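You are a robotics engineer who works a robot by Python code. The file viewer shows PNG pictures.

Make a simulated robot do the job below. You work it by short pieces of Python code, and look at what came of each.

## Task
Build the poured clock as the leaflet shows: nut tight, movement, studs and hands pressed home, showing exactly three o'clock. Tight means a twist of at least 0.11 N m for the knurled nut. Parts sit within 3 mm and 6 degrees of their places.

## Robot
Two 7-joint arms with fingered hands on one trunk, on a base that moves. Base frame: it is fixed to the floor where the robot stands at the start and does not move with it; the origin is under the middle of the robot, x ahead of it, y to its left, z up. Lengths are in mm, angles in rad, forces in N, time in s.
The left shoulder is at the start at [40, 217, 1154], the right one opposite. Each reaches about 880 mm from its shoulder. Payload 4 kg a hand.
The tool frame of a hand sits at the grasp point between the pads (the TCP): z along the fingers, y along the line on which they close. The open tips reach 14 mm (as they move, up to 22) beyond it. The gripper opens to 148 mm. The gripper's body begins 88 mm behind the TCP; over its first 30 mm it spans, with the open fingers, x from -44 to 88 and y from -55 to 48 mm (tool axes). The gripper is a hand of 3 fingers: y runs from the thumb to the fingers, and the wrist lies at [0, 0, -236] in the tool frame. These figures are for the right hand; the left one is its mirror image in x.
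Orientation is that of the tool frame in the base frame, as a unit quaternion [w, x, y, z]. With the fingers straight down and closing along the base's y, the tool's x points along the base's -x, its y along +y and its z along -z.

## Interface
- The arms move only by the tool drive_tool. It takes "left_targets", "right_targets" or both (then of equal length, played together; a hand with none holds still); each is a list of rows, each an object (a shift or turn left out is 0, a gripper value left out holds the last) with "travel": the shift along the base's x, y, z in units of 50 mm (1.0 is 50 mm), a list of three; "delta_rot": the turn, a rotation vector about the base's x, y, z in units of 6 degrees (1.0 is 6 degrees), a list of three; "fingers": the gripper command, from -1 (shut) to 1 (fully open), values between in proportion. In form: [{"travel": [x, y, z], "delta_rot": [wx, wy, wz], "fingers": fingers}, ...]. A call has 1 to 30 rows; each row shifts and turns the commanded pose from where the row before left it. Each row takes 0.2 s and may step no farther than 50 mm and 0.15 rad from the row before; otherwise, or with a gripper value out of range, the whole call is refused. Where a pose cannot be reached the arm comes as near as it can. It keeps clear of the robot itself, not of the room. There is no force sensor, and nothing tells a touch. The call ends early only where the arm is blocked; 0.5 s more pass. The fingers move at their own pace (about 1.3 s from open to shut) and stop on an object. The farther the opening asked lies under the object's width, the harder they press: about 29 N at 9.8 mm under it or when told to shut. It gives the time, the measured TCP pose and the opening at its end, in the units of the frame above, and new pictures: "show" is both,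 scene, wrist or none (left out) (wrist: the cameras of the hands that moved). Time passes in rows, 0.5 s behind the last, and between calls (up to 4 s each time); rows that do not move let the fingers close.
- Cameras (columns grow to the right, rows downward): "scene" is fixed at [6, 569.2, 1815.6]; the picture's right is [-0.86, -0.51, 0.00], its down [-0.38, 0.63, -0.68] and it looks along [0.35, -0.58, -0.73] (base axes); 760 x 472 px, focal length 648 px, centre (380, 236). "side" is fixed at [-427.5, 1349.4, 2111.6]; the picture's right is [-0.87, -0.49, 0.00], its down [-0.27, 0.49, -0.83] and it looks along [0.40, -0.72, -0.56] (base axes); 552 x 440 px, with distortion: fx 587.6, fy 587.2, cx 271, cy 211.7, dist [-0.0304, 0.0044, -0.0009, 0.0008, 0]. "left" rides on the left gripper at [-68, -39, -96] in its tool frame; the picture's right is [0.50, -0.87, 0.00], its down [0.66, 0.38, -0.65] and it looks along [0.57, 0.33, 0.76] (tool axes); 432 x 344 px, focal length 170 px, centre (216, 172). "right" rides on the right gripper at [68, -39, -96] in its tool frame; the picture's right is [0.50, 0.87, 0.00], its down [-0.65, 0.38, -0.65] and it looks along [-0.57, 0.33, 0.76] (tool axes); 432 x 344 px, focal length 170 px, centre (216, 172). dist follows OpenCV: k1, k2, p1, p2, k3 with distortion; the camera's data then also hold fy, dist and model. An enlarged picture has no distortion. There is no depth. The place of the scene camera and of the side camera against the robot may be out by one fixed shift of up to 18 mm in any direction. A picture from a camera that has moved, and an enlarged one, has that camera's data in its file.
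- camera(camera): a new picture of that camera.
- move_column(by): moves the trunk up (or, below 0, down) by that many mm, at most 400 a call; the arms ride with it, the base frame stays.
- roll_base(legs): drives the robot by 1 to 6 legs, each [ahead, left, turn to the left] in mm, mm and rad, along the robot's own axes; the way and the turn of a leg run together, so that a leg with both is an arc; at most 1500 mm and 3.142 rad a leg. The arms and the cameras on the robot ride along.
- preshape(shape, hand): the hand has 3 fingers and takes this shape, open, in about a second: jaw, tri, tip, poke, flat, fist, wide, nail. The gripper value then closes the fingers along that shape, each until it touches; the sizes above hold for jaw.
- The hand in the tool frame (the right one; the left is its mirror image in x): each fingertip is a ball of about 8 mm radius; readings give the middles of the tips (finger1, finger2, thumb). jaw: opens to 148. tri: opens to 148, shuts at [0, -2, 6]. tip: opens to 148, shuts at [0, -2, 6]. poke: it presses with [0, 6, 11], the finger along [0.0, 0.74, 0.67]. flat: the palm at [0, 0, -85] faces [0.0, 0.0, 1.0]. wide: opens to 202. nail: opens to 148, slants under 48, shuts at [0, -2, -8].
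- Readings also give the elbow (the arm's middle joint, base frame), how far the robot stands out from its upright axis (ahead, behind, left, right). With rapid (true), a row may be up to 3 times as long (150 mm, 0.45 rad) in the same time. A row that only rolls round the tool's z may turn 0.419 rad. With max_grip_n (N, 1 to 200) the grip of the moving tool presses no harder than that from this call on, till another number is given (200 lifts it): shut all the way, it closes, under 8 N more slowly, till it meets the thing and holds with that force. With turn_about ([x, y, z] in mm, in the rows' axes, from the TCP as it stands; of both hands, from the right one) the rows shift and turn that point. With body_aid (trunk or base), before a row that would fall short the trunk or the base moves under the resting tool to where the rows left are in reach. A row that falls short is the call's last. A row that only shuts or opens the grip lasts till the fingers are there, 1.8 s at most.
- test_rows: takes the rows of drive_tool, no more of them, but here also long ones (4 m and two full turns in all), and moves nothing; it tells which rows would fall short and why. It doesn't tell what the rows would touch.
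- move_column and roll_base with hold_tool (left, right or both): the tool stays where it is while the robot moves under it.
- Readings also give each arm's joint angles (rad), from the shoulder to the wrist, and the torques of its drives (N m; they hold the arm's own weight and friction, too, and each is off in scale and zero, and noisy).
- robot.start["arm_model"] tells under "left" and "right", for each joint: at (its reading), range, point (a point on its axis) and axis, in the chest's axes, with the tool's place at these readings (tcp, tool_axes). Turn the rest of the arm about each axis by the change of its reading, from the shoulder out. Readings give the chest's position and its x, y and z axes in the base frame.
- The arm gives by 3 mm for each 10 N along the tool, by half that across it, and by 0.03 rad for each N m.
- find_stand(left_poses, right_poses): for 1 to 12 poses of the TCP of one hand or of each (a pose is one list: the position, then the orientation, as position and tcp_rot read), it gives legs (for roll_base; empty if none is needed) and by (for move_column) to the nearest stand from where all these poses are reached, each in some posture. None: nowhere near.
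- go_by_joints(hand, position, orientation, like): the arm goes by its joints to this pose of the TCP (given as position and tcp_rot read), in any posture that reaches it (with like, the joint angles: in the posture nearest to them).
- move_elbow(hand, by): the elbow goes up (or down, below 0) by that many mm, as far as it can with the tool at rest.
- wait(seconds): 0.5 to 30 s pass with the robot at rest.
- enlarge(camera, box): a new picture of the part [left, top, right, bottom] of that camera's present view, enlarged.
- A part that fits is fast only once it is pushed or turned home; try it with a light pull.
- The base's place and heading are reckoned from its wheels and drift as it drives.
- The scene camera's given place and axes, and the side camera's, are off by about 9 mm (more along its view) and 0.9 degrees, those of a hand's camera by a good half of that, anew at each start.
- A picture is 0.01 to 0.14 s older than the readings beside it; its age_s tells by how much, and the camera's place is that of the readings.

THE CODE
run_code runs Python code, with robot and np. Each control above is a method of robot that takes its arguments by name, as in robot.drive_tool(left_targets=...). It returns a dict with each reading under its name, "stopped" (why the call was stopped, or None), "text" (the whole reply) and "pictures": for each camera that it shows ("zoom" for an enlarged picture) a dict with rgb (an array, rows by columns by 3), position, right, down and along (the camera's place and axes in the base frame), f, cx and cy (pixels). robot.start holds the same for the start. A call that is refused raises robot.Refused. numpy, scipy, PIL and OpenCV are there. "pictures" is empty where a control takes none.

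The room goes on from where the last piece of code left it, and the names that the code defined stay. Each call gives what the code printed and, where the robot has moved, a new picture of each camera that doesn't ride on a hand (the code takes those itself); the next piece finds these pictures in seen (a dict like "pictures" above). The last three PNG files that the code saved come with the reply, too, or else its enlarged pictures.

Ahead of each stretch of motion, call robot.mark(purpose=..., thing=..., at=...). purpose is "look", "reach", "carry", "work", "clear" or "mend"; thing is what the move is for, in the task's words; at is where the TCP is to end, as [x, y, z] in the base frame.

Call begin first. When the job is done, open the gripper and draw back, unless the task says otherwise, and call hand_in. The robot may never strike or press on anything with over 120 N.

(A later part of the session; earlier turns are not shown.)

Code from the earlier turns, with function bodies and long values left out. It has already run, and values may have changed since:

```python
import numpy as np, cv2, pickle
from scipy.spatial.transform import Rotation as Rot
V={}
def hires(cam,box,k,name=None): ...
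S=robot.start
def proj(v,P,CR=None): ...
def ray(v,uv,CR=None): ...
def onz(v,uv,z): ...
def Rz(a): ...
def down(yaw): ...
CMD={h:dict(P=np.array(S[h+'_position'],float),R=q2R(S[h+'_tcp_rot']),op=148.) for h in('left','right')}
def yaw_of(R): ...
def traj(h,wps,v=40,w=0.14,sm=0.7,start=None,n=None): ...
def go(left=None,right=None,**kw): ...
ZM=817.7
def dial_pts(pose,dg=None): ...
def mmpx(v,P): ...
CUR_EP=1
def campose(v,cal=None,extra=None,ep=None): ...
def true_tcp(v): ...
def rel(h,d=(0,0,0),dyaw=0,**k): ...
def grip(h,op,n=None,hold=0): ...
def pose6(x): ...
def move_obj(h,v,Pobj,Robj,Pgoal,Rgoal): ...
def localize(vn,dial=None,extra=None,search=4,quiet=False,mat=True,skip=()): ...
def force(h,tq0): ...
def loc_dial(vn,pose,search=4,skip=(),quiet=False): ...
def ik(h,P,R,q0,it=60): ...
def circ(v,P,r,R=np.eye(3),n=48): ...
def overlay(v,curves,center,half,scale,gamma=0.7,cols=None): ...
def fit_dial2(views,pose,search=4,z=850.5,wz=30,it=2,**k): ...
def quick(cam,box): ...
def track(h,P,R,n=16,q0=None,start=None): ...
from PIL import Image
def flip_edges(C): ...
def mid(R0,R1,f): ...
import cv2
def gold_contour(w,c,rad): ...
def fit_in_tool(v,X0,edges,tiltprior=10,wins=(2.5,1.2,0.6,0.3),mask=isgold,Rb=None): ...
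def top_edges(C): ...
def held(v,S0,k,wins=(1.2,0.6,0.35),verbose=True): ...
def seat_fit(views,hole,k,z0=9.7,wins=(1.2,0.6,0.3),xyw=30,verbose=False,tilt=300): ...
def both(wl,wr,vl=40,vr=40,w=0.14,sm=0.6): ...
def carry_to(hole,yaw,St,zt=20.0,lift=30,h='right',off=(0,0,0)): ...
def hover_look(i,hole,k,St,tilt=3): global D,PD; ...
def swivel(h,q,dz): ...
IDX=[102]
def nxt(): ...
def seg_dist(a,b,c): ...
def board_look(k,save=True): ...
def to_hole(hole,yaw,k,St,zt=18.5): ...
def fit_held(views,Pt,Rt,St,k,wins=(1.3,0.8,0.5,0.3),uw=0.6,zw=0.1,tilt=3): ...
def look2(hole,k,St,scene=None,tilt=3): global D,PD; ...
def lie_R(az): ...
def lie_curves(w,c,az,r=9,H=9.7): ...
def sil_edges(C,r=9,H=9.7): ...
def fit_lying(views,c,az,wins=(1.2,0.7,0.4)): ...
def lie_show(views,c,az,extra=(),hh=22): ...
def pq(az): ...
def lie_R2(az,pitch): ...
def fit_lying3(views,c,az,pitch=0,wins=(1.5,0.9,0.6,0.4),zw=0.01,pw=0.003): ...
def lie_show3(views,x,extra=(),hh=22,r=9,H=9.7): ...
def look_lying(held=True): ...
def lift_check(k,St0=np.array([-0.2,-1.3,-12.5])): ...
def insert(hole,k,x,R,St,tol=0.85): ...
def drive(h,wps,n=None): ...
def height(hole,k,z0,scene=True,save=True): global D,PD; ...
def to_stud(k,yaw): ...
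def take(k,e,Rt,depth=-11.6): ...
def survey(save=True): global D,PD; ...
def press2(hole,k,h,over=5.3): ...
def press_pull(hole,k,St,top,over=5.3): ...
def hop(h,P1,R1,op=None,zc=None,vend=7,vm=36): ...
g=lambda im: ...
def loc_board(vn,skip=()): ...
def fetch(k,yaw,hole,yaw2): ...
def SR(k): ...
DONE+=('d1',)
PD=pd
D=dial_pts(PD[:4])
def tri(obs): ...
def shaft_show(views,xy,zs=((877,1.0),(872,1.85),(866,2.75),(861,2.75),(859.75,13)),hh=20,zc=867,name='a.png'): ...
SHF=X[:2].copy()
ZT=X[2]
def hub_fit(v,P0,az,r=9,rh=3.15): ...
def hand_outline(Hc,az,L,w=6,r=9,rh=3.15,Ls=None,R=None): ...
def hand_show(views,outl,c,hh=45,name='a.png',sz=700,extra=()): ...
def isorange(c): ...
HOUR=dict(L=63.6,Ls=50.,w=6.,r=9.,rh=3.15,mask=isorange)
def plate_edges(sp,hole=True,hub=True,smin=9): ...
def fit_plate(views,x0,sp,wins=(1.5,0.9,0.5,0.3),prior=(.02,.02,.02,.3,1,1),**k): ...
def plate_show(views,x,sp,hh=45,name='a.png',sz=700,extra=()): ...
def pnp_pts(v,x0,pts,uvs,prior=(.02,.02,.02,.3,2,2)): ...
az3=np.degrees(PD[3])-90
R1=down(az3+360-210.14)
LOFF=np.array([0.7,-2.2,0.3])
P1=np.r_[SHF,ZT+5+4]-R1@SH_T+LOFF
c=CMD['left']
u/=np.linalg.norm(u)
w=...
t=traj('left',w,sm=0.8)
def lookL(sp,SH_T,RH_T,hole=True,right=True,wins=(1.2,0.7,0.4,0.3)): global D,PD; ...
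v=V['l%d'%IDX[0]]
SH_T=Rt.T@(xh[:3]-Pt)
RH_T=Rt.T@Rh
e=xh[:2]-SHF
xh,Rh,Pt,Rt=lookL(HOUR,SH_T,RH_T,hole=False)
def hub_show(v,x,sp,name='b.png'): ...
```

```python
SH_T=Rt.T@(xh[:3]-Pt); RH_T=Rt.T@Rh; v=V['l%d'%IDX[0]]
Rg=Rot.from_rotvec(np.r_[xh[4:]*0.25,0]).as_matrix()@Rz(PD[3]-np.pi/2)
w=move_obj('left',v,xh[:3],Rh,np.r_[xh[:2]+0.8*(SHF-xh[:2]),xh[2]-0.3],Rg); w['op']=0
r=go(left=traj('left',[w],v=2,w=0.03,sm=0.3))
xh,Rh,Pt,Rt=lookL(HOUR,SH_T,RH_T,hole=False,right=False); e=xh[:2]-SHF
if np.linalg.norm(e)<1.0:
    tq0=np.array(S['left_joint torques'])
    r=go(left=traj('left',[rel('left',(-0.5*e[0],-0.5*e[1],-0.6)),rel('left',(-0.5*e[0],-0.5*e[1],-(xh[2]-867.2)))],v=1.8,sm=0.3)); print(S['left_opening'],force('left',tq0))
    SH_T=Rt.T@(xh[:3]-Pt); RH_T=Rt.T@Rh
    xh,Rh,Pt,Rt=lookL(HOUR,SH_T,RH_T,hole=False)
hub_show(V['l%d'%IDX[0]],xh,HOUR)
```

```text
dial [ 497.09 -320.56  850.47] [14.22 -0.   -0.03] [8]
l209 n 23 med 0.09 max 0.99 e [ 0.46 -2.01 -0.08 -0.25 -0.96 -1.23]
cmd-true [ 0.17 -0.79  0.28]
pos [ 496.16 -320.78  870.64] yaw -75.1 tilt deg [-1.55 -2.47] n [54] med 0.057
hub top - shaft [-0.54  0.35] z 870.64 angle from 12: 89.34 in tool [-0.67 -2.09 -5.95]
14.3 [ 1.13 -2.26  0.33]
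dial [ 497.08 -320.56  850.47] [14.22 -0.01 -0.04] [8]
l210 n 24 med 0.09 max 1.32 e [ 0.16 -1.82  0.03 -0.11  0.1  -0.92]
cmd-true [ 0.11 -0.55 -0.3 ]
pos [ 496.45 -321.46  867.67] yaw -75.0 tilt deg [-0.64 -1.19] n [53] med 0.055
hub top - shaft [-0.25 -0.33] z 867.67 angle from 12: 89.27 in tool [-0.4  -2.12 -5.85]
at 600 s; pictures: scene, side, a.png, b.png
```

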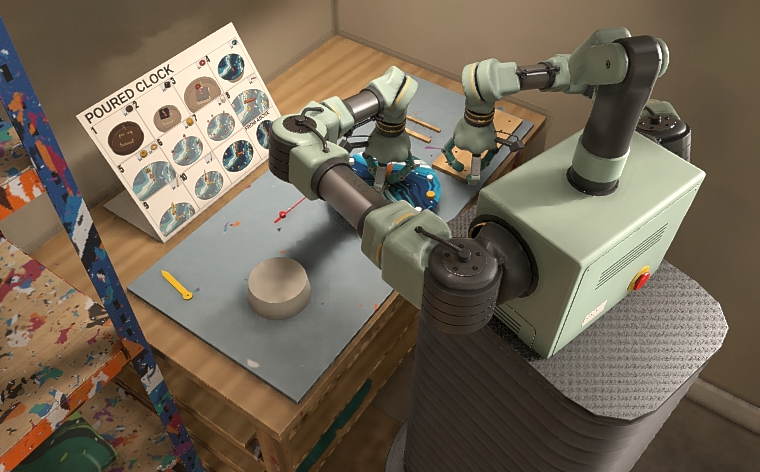

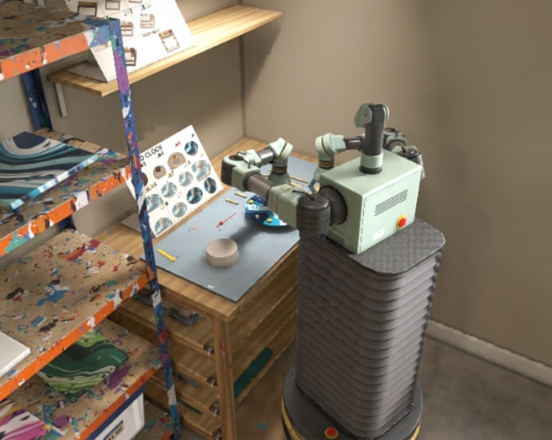

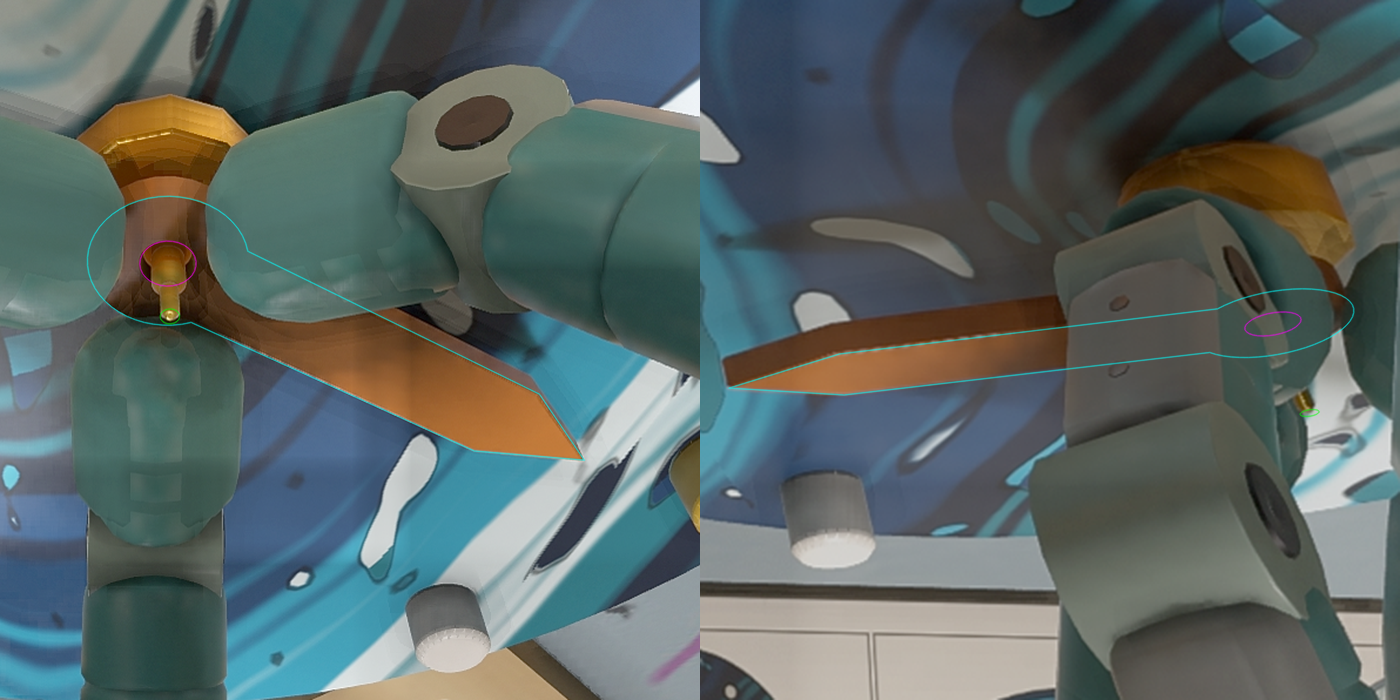

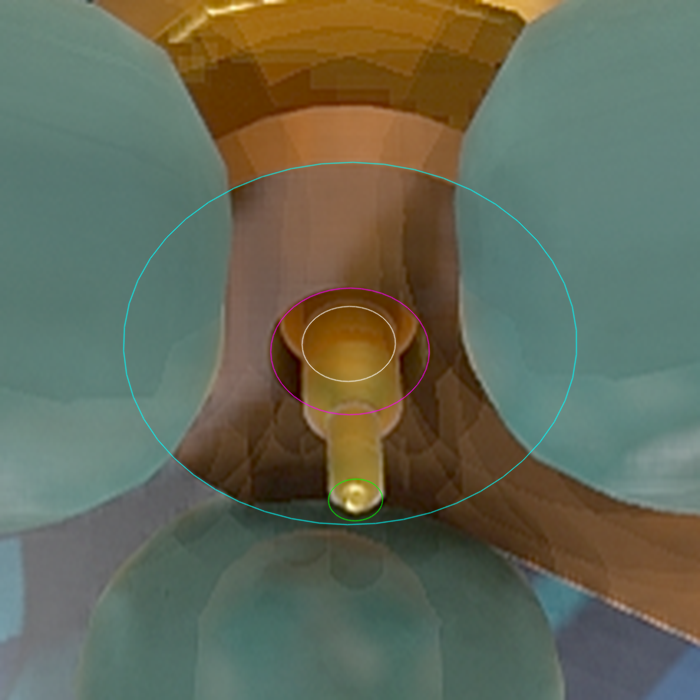

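```python
robot.mark(purpose='work',thing='press the hour hand home and try it with a light pull',at=(CMD['left']['P']-[0,0,5]).tolist())
SH_T=Rt.T@(xh[:3]-Pt); RH_T=Rt.T@Rh; tq0=np.array(S['left_joint torques'])
drive('left',[rel('left',(0.1,0.1,z),dyaw=-0.6,op=0) for z in(-1.2,-2.5)]); print(S['t'],S['left_opening'],S['left_fingertips'],force('left',tq0))
xh,Rh,Pt,Rt=lookL(HOUR,SH_T,RH_T,hole=False); hub_show(V['l%d'%IDX[0]],xh,HOUR); print(S['t'])
```

```text
600.2 14.4 [[-10.5, 5.4, -8.5], [12.9, 6.9, -9.1], [0.3, -14.4, -8.8]] [-2.08  2.17  2.69]
dial [ 497.09 -320.55  850.47] [14.22 -0.01 -0.03] [8]
l211 n 24 med 0.08 max 1.30 e [ 0.15 -0.09  0.4  -0.23 -0.62 -0.36]
cmd-true [-0.15 -0.82 -0.76]
pos [ 496.77 -321.3   865.56] yaw -75.2 tilt deg [0.02 0.07] n [59] med 0.030
hub top - shaft [ 0.06 -0.17] z 865.56 angle from 12: 89.40 in tool [-0.21 -2.11 -5.8 ]
600.2
at 600 s; pictures: scene, side, a.png, b.png
```

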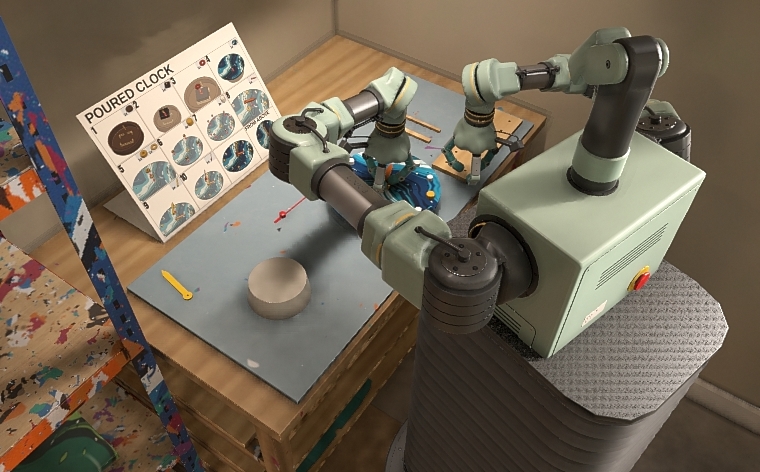

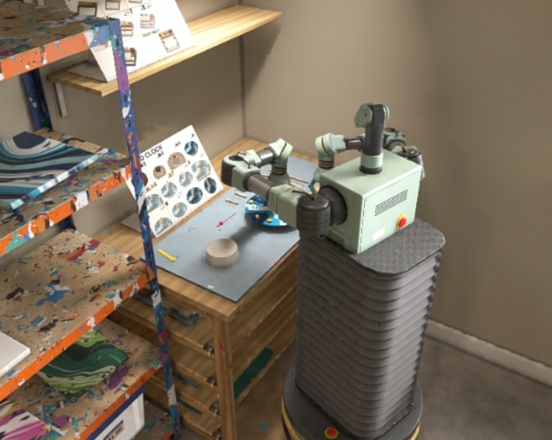

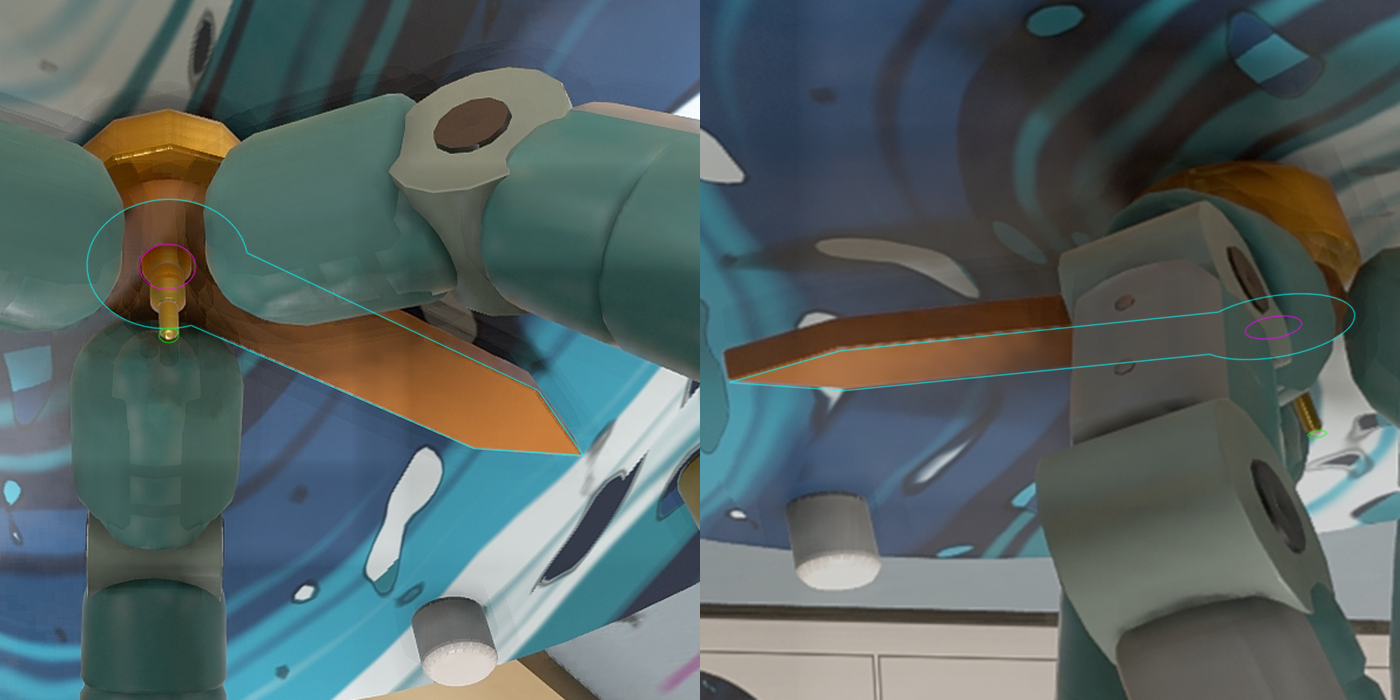

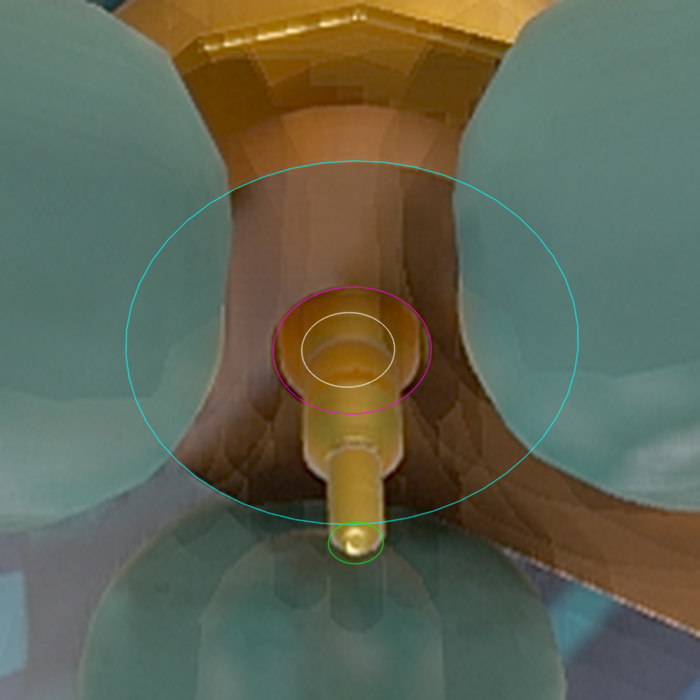

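```python
SH_T=Rt.T@(xh[:3]-Pt); RH_T=Rt.T@Rh
drive('left',[rel('left',(0,0,z),op=0) for z in(-2,-3.8)]); print(S['t'],S['left_opening'],S['left_fingertips'],force('left',tq0))
q=quick('left',[160,120,270,208])
drive('left',[rel('left',(0,0,z),op=0) for z in(2,3.3)],n=3); print(S['t'],S['left_opening'],S['left_fingertips'],force('left',tq0))
xh,Rh,Pt,Rt=lookL(HOUR,SH_T,RH_T,hole=False); hub_show(V['l%d'%IDX[0]],xh,HOUR); Image.fromarray(q['rgb']).resize((864,688)).save('c.png')
```

```text
601.0 15.4 [[-10.5, 5.4, -8.5], [12.9, 6.9, -9.1], [0.3, -14.4, -8.8]] [-1.71  2.74  9.77]
601.8 15.5 [[-12.0, 5.9, -9.5], [12.9, 6.9, -9.1], [0.3, -14.4, -8.8]] [-2.34  3.33  5.83]
dial [ 497.1  -320.57  850.47] [14.21  0.   -0.03] [8]
l212 n 23 med 0.07 max 0.75 e [ 0.05 -0.47  0.18  0.72  0.91 -1.38]
cmd-true [-0.39 -0.74 -0.57]
pos [ 496.4  -321.78  864.8 ] yaw -75.2 tilt deg [-0.29  1.02] n [55] med 0.022
hub top - shaft [-0.3  -0.64] z 864.80 angle from 12: 89.47 in tool [ 0.33 -1.65 -5.75]
at 602 s; pictures: scene, side, a.png, b.png, c.png
```

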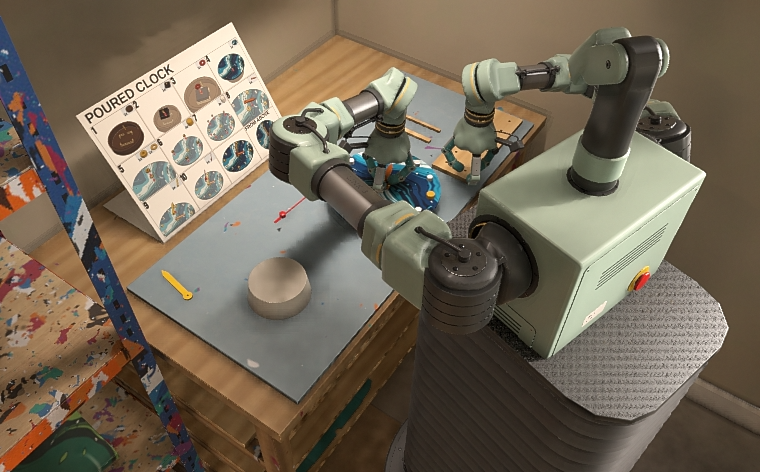

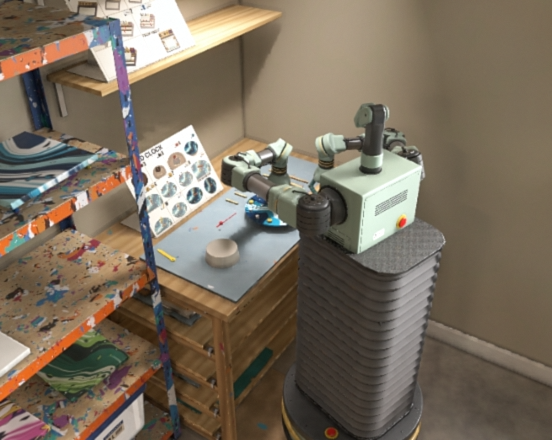

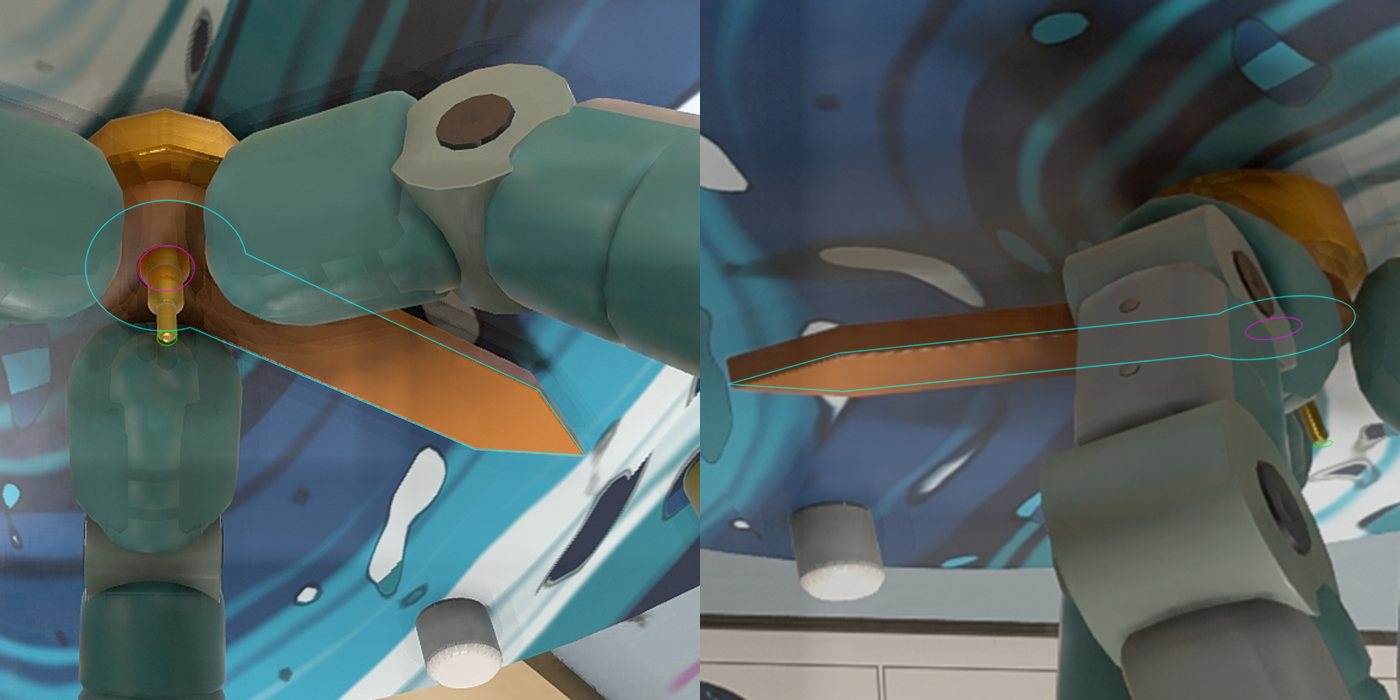

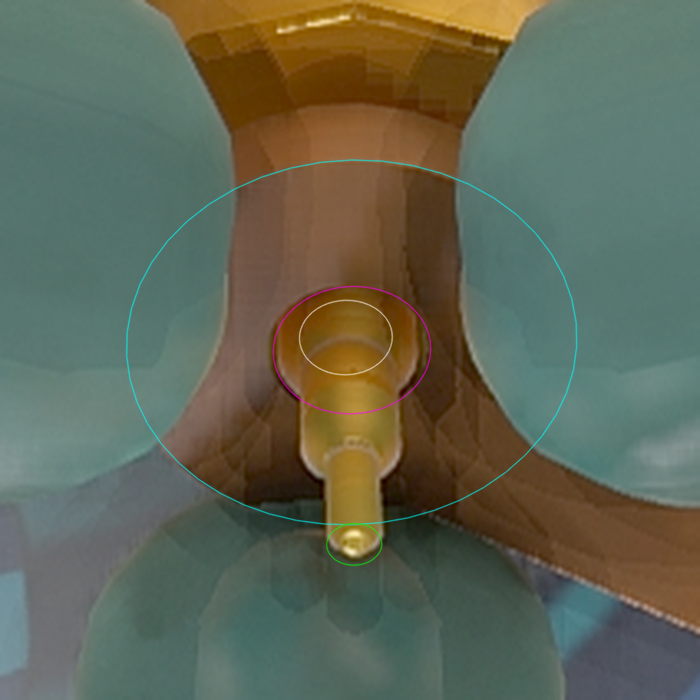

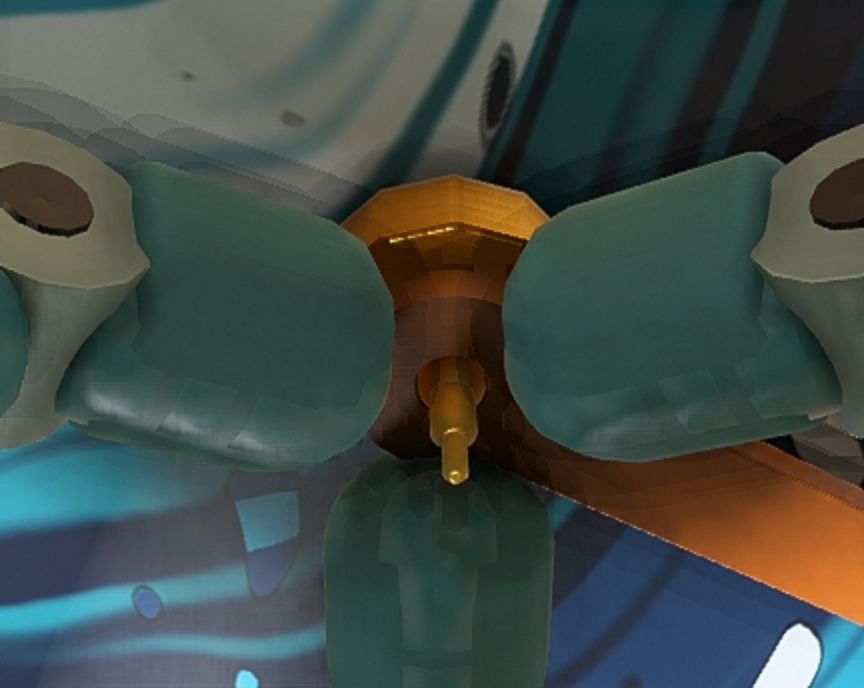

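```python
drive('left',[rel('left',(0,0,z),op=0) for z in(1.8,3.6)]); print(S['t'],S['left_opening'],S['left_fingertips'],force('left',tq0))
def lookOn(sp,x0,right=True,hub=True,smin=9,wins=(1.2,0.7,0.4,0.3)):
    """a hand that sits on the shaft: its hub is held on the axis, height and angle are fitted"""
    global PD,D
    i=nxt(); v=hires('left',[20,0,412,270],5,'l%d'%i); loc_dial('l%d'%i,PD,skip=DONE); Pt,Rt=true_tcp(v); vs=[v]
    if right:
        q=hires('right',[225,195,345,305],6,'r%d'%i); loc_dial('r%d'%i,PD,skip=DONE,quiet=True); vs.append(q)
    x,R=fit_plate([v],np.r_[SHF,x0[2:4],0,0],sp,hole=False,hub=hub,smin=smin,wins=wins,prior=(3,3,0.01,.3,1,1))
    print('z %.2f'%x[2],'angle from 12: %.2f'%((np.degrees(PD[3]-x[3])+180)%360-180),'in tool',Rt.T@(x[:3]-Pt))
    plate_show(vs,x,sp,hh=sp['L']*0.66,extra=[(np.r_[SHF,ZT],1.0)]); hub_show(v,x,sp)
    return x,R,Pt,Rt
xh,Rh,Pt,Rt=lookOn(HOUR,np.r_[SHF,865.5,xh[3]],hub=False,smin=24)
```

```text
602.8 14.3 [[-10.8, 6.3, -9.0], [12.9, 6.9, -9.1], [0.3, -14.4, -8.8]] [-1.93  2.08 -2.28]
l213 n 24 med 0.09 max 1.11 e [-0.03 -0.72 -0.99  0.57 -0.33  0.55]
pos [ 496.7  -321.14  865.4 ] yaw -75.2 tilt deg [-0.26  1.  ] n [36] med 0.024
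z 865.40 angle from 12: 89.46 in tool [-0.16 -1.61 -4.16]
at 603 s; pictures: scene, side, a.png, b.png
```

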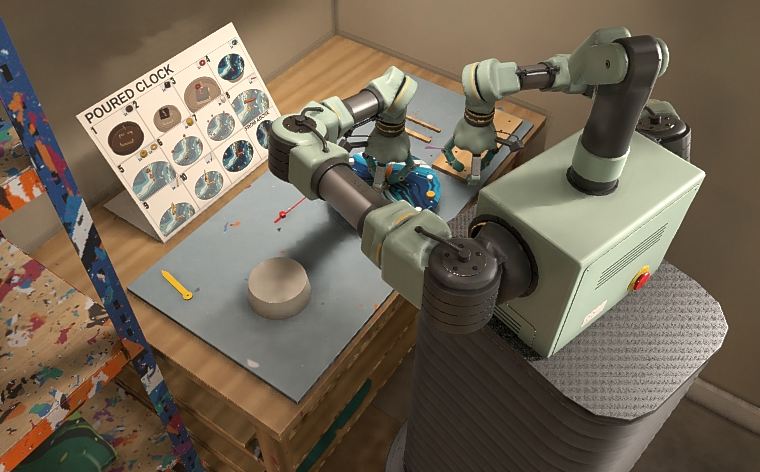

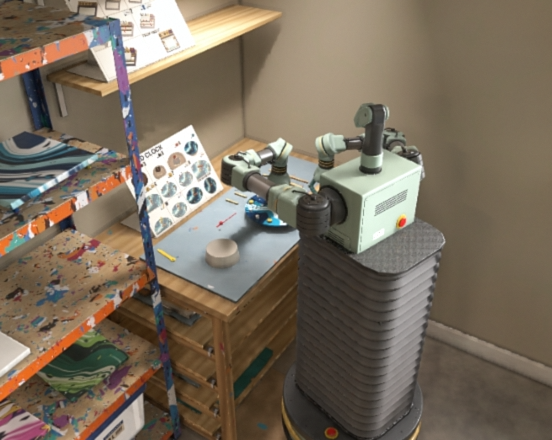

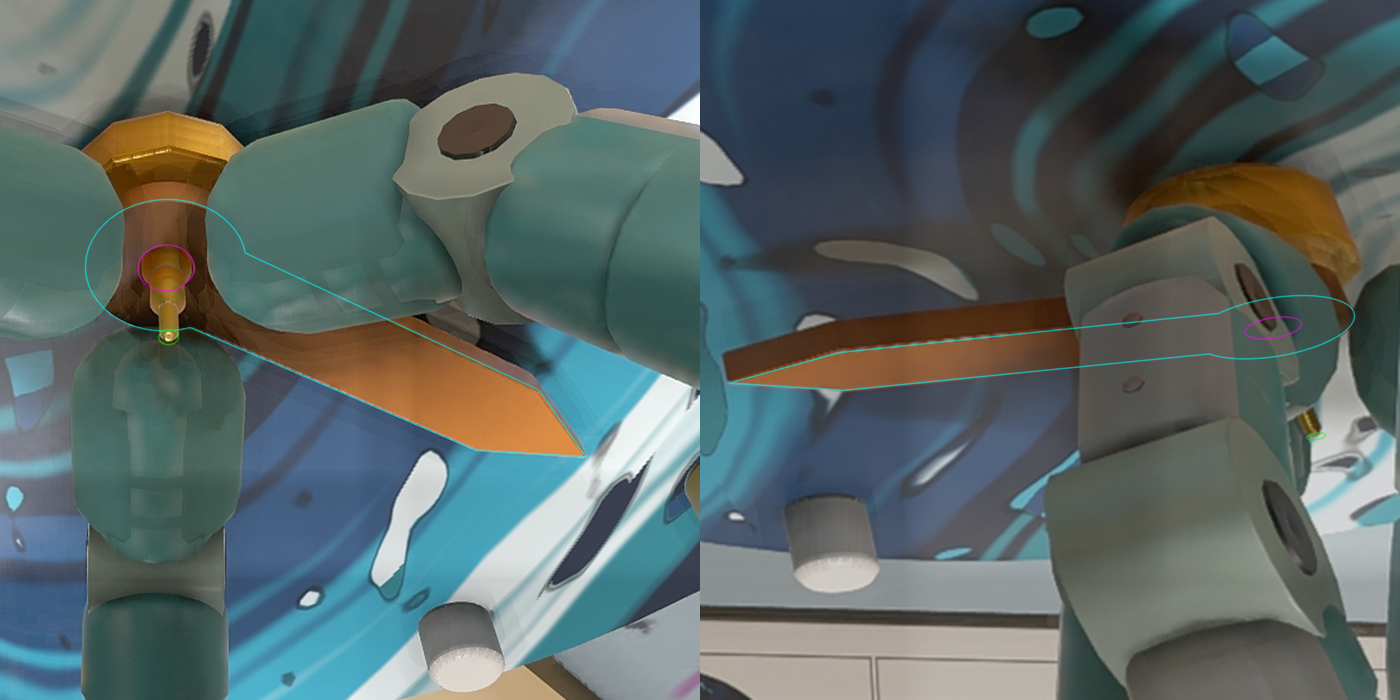

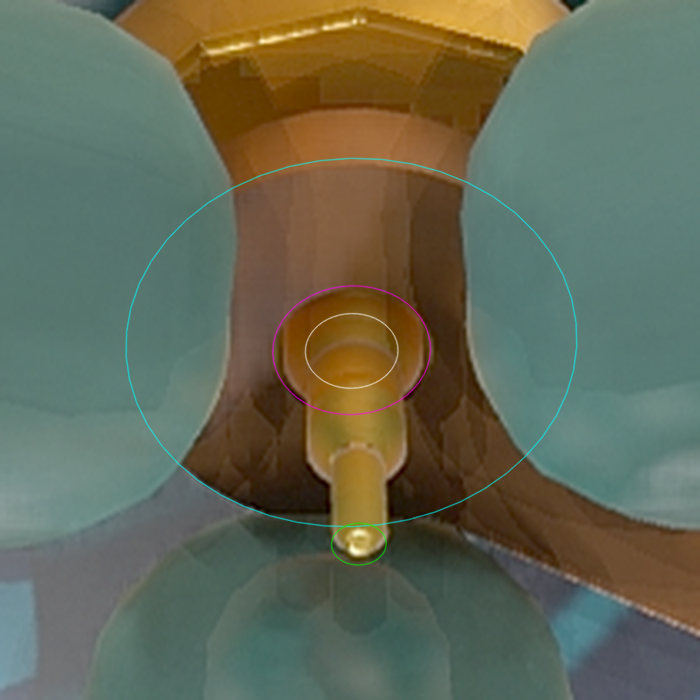

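```python
XH=xh.copy()
sc=quick('scene',[0,0,760,472]); sd=quick('side',[0,0,552,440])
print('leaflet foot',onz(sc,np.array([165,241.]),812),onz(sc,np.array([293,141.]),812))
def vline(w,uvs):
    C=campose(w)[0]; ds=[ray(w,np.array(u,float))[1] for u in uvs]; d=np.mean([x[:2]/np.linalg.norm(x[:2]) for x in ds],0); return C[:2],d,[np.degrees(np.arctan2(x[1],x[0])) for x in ds]
a=vline(sc,[(12,60),(80,240),(140,380)]); b=vline(sd,[(122,60),(145,220),(166,380)]); print(a[2],b[2])
t=np.linalg.solve(np.c_[a[1],-b[1]],b[0]-a[0]); print('post',a[0]+t[0]*a[1])
s=hires('scene',[150,255,210,310],6,'scm'); Image.fromarray(s['rgb']).resize((1080,990),Image.BICUBIC).save('a.png')
for P,yaw in(((682,110,812),16.7),):
    m,q1,p1=track('left',np.array(P,float),down(yaw),n=10); print(m,np.round(q1,2),np.round(p1[3]))
Image.fromarray(sd['rgb']).resize((1104,880),Image.BICUBIC).save('b.png')
```

```text
leaflet foot [821.59  24.73 812.  ] [ 786.13 -379.62  812.  ]
[np.float64(-26.826360656755217), np.float64(-25.45078173556646), np.float64(-24.50282747455455)] [np.float64(-45.702950066938975), np.float64(-45.53522064145783), np.float64(-45.0170787971611)]
post [638.79 271.51]
0.5596261121745192 [ 1.61  0.97 -2.01  1.38 -1.87  1.4  -0.93] [ 472.  263. 1150.]
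at 603 s; pictures: a.png, b.png
```

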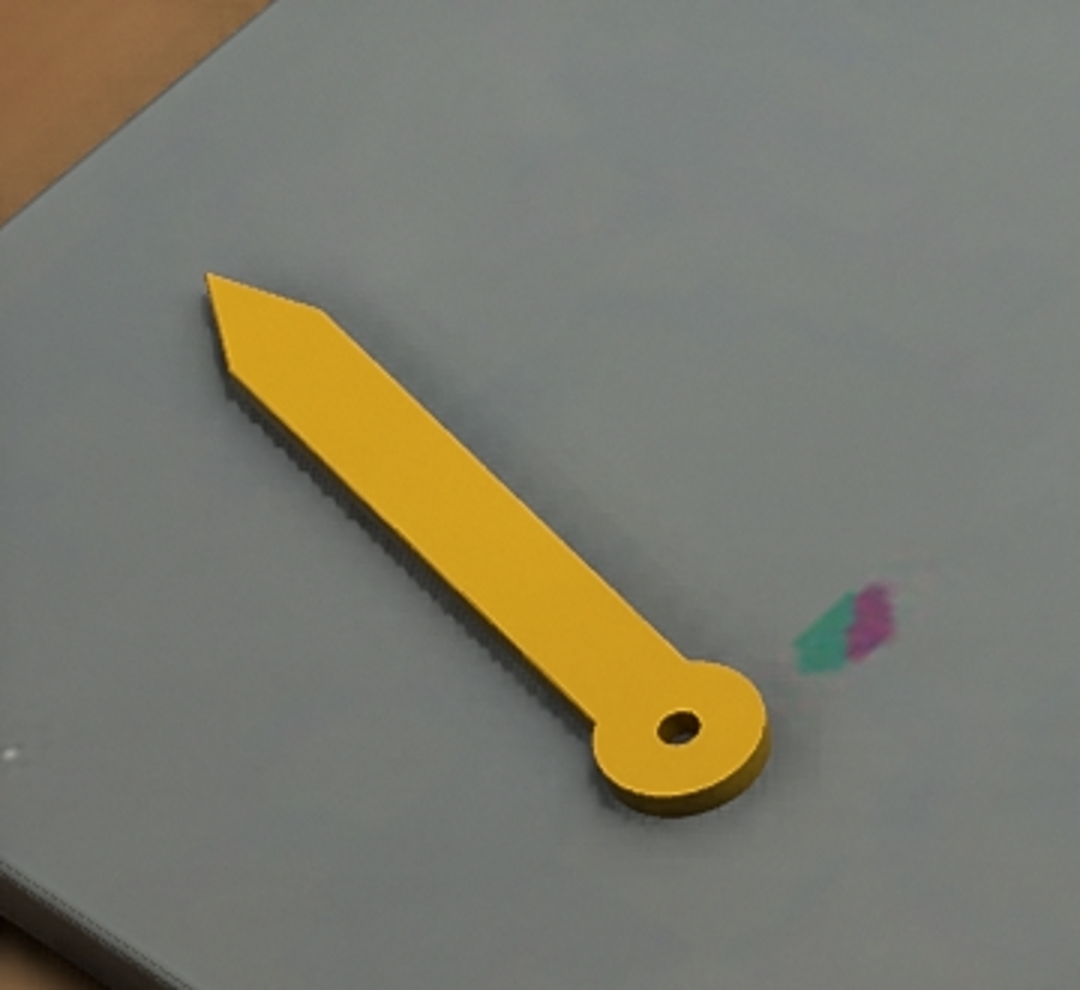

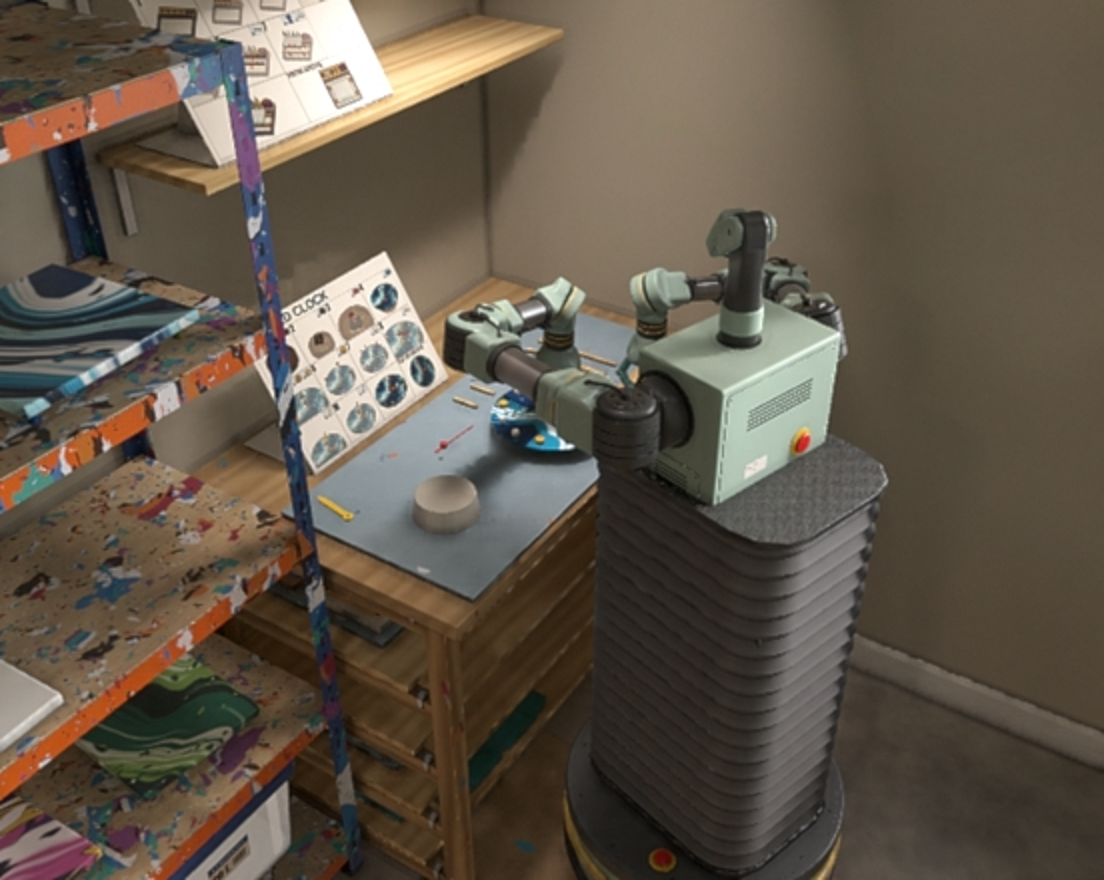

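```python
print('foot',onz(sd,np.array([353,868.])/2,0))
l2=V['l205']; c_=vline(l2,[np.array([40,520.])*4/3,np.array([110,430.])*4/3]); print(c_[2])
for (a_,b_) in ((a,c_),(b,c_)):
    t=np.linalg.solve(np.c_[a_[1],-b_[1]],b_[0]-a_[0]); print('post',a_[0]+t[0]*a_[1])
# edges of the post in the scene picture at the forearm's height
for uv in ((62,222),(88,222),(95,305),(116,305)):
    C,d=ray(sc,np.array(uv,float)); print(uv,np.degrees(np.arctan2(d[1],d[0])),C+d*(630-C[0])/d[0])
MH=onz(s,np.array([679,727])/3,ZM+4); mt=onz(s,np.array([207,273])/3,ZM+4); MA=np.degrees(np.arctan2(*(mt-MH)[1::-1])); print(MH,mt,MA,np.linalg.norm(mt-MH))
for uv in((320,309),(230,371)): print((onz(s,np.array(uv)/3,ZM+4)-MH)@np.c_[pq(MA)])
q=np.array(S['left_joint angles']); c0=CMD['left']
for f in np.linspace(0.1,1,10):
    P=c0['P']+(np.r_[MH[:2],830]-c0['P'])*f; q,pts,e_=ik('left',P,mid(c0['R'],down(MA+30),f),q)
    print(np.round(pts[3]),round(seg_dist(pts[3],pts[5],[630,275])),end=' | ')
```

```text
foot [658.08 256.88   0.  ]
[np.float64(61.28417960093278), np.float64(58.80897364206733)]
post [666.31 258.33]
post [660.95 249.03]
(62, 222) -24.64085345113232 [ 630.    288.64 1212.24]
(88, 222) -26.955907413815325 [ 630.    256.88 1183.72]
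(95, 305) -23.78635087647025 [ 630.    300.07 1045.2 ]
(116, 305) -25.906432873054545 [ 630.    271.43 1011.78]
[681.46 110.04 817.98] [768.22  89.64 817.98] -13.233492993751657 89.13225626138583
[75.97 -5.82]
[75.52  6.05]
[ 514.   -9. 1147.] 306 | [ 521.   35. 1150.] 264 | [ 524.   77. 1153.] 225 | [ 521.  117. 1156.] 192 | [ 515.  154. 1158.] 167 | [ 506.  187. 1160.] 152 | [ 496.  215. 1162.] 146 | [ 486.  238. 1162.] 139 | [ 477.  255. 1161.] 123 | [ 470.  267. 1159.] 102 |
at 603 s; pictures: none, as the robot has not moved
```

```python
def isyellow(c): c=np.asarray(c,float); return (c[...,0]>2.0*c[...,2])&(c[...,1]>1.6*c[...,2])&(c[...,1]>0.6*c[...,0])
MINU=dict(L=89.2,Ls=75.7,w=6.,r=9.,rh=2.2,mask=isyellow)
R1=down(MA+30); SGL=np.array([-0.3,-1.3,0]); P1=np.r_[(MH-R1@SGL)[:2],826]+[0.8,-3.0,-0.5]
robot.mark(purpose='reach',thing='yellow minute hand',at=[P1[0],P1[1],811])
grip('left',29)
r=go(left=hop('left',P1,R1,zc=894,vm=40)); print(S['t'],S['left_elbow'],S['left_opening'])
i=nxt(); v=hires('left',[20,0,412,270],5,'l%d'%i); localize('l%d'%i,None); Pt,Rt=true_tcp(v); print(Pt,CMD['left']['P'])
xm,Rm_=fit_plate([v],np.r_[MH,np.radians(MA),0,0],MINU,wins=(2.0,1.0,0.5,0.3),prior=(.02,.02,0.3,.3,100,100)); print('in tool',Rt.T@(xm[:3]-Pt),np.degrees(xm[3])-yaw_of(Rt))
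plate_show([v],xm,MINU,hh=52,sz=1000); survey()
```

```text
608.6 [465.5, 278.8, 1155.4] 28.8
no landmarks
[680.81 111.05 826.42] [681.6 108.2 825.5]
pos [682.43 108.78 818.76] yaw -13.2 tilt deg [-0.    0.01] n [138] med 0.020
in tool [-0.9  -2.62  7.67] -30.128251050393693
dial [ 497.09 -320.57  850.47] [14.22  0.02 -0.01] [39]
{'d9': 9.82, 'd3': 10.23, 'd6': 9.98, 'd12': 10.13, 'd2': 10.11, 'd7': 9.94, 'd11': 9.89, 'd10': 9.97, 'd8': 9.56, 'd4': 9.84, 'd5': 10.01, 'd1': 10.46}
at 609 s; pictures: scene, side, a.png, c.png
```

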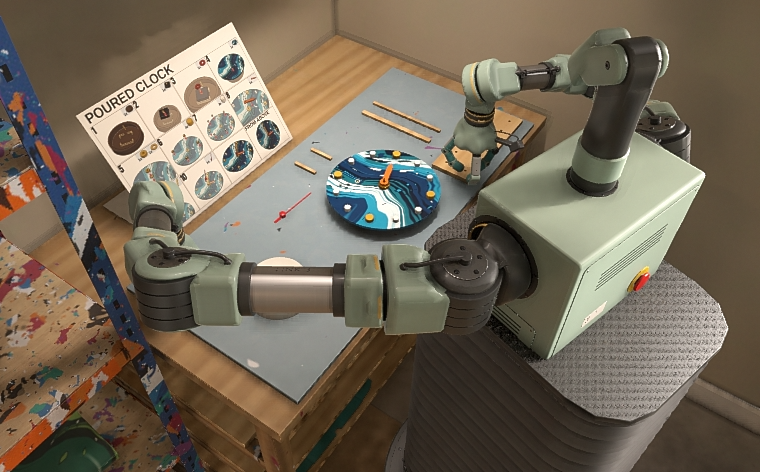

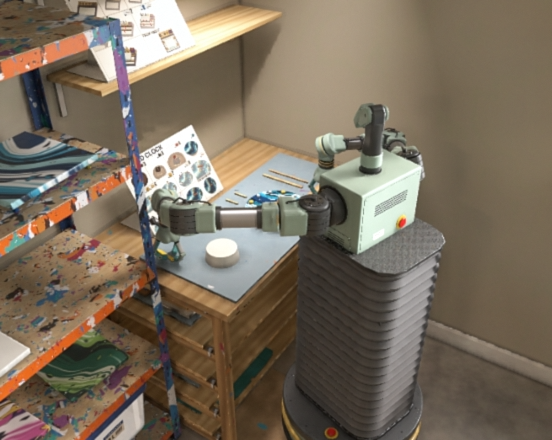

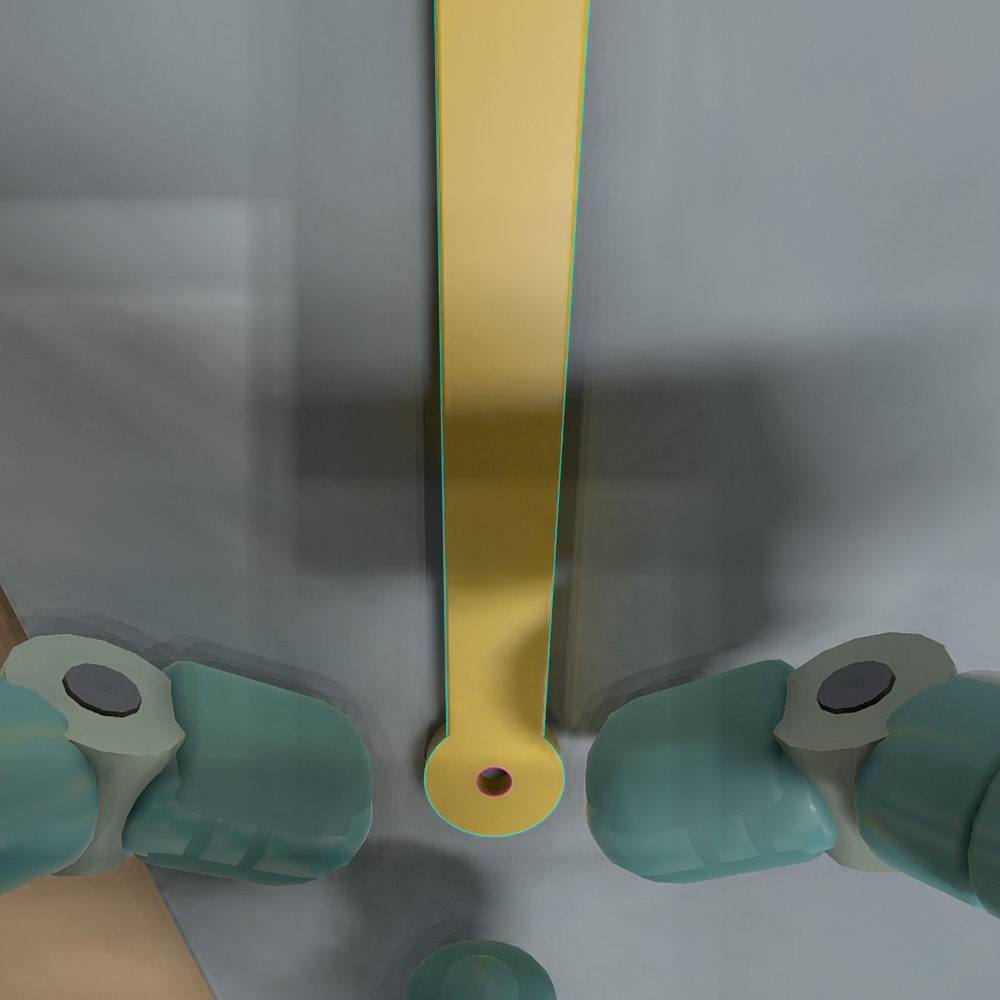

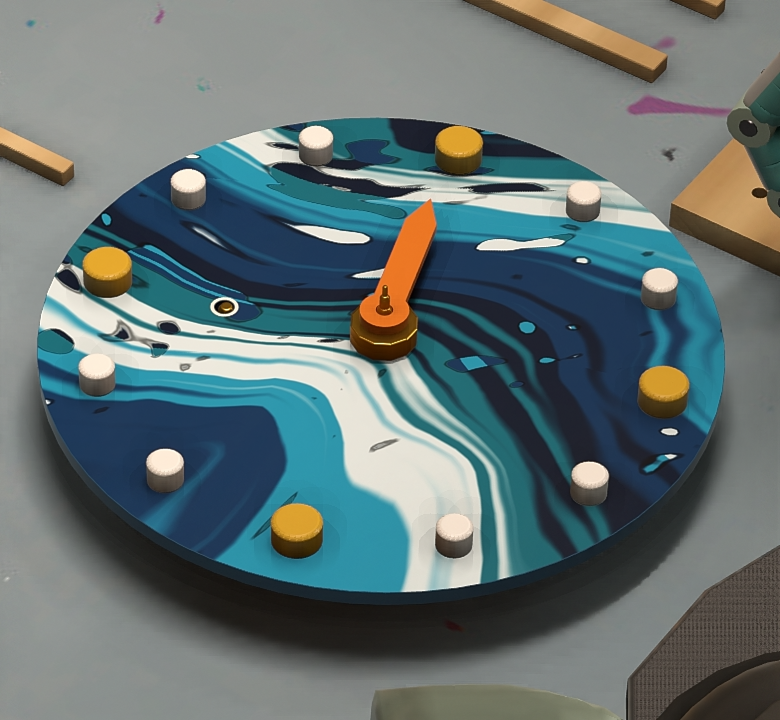

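```python
e=Rt.T@(xm[:3]-Pt); d=0.8*(Rt@np.r_[(e-SGL)[:2],0])
r=go(left=traj('left',[rel('left',(d[0],d[1],-4)),rel('left',(d[0],d[1],-15.3))],v=5,sm=0.45)); print(S['left_position'],CMD['left']['P'],S['left_fingertips'])
def tool_fit(sp,t0,daz,prior=(.02,.02,0.1,.3,3,3),wins=(2.0,1.0,0.5,0.3),**k):
    v=hires('left',[20,0,412,270],5,'l%d'%nxt()); v['ep']=CUR_EP; v['e']=np.zeros(6); Pt,Rt=true_tcp(v)
    x,R=fit_plate([v],np.r_[Pt+Rt@t0,np.radians(yaw_of(Rt)+daz),0,0],sp,wins=wins,prior=prior,**k); t=Rt.T@(x[:3]-Pt); print('in tool',t,np.degrees(x[3])-yaw_of(Rt))
    return v,x,R,Pt,Rt
v,x,R,Pt,Rt=tool_fit(MINU,np.array([-0.4,-1.5,-7.0]),-30.1,prior=(.02,.02,0.1,.3,100,100)); t=Rt.T@(x[:3]-Pt)
if t[2]<-6.3 and np.linalg.norm((t-SGL)[:2])<2:
    r=grip('left',0,n=5); print(S['t'],S['left_opening'],S['left_fingertips'])
    r=go(left=[rel('left',(0,0,z),op=0) for z in(4,12,20)]); print(S['t'],S['left_opening'],S['left_fingertips'])
    v,x,R,Pt,Rt=tool_fit(MINU,np.array([-0.4,-1.7,-6.0]),-30.1,prior=(.02,.02,0.1,.3,0.5,0.5),wins=(3,2,1,0.5,0.3))
plate_show([v],x,MINU,hh=52,sz=1000)
```

```text
[684.1, 107.8, 810.6] [682.36 107.33 810.2 ] [[-18.8, 10.5, -9.2], [19.1, 11.2, -8.7], [0.1, -21.3, -8.0]]
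pos [681.7  109.49 818.53] yaw -13.2 tilt deg [0.01 0.05] n [140] med 0.021
in tool [ 0.01 -0.65 -7.41] -30.134756579900362
610.8 16.0 [[-13.6, 7.4, -7.4], [13.0, 8.2, -8.1], [-0.2, -14.5, -8.5]]
612.0 13.8 [[-12.3, 7.6, -9.1], [12.3, 8.1, -8.0], [-0.2, -14.5, -8.5]]
pos [684.64 108.12 836.66] yaw -11.5 tilt deg [ 1.72 -3.07] n [103] med 0.025
in tool [-0.85 -1.56 -6.57] -28.381562765227784
at 612 s; pictures: scene, side, a.png
```

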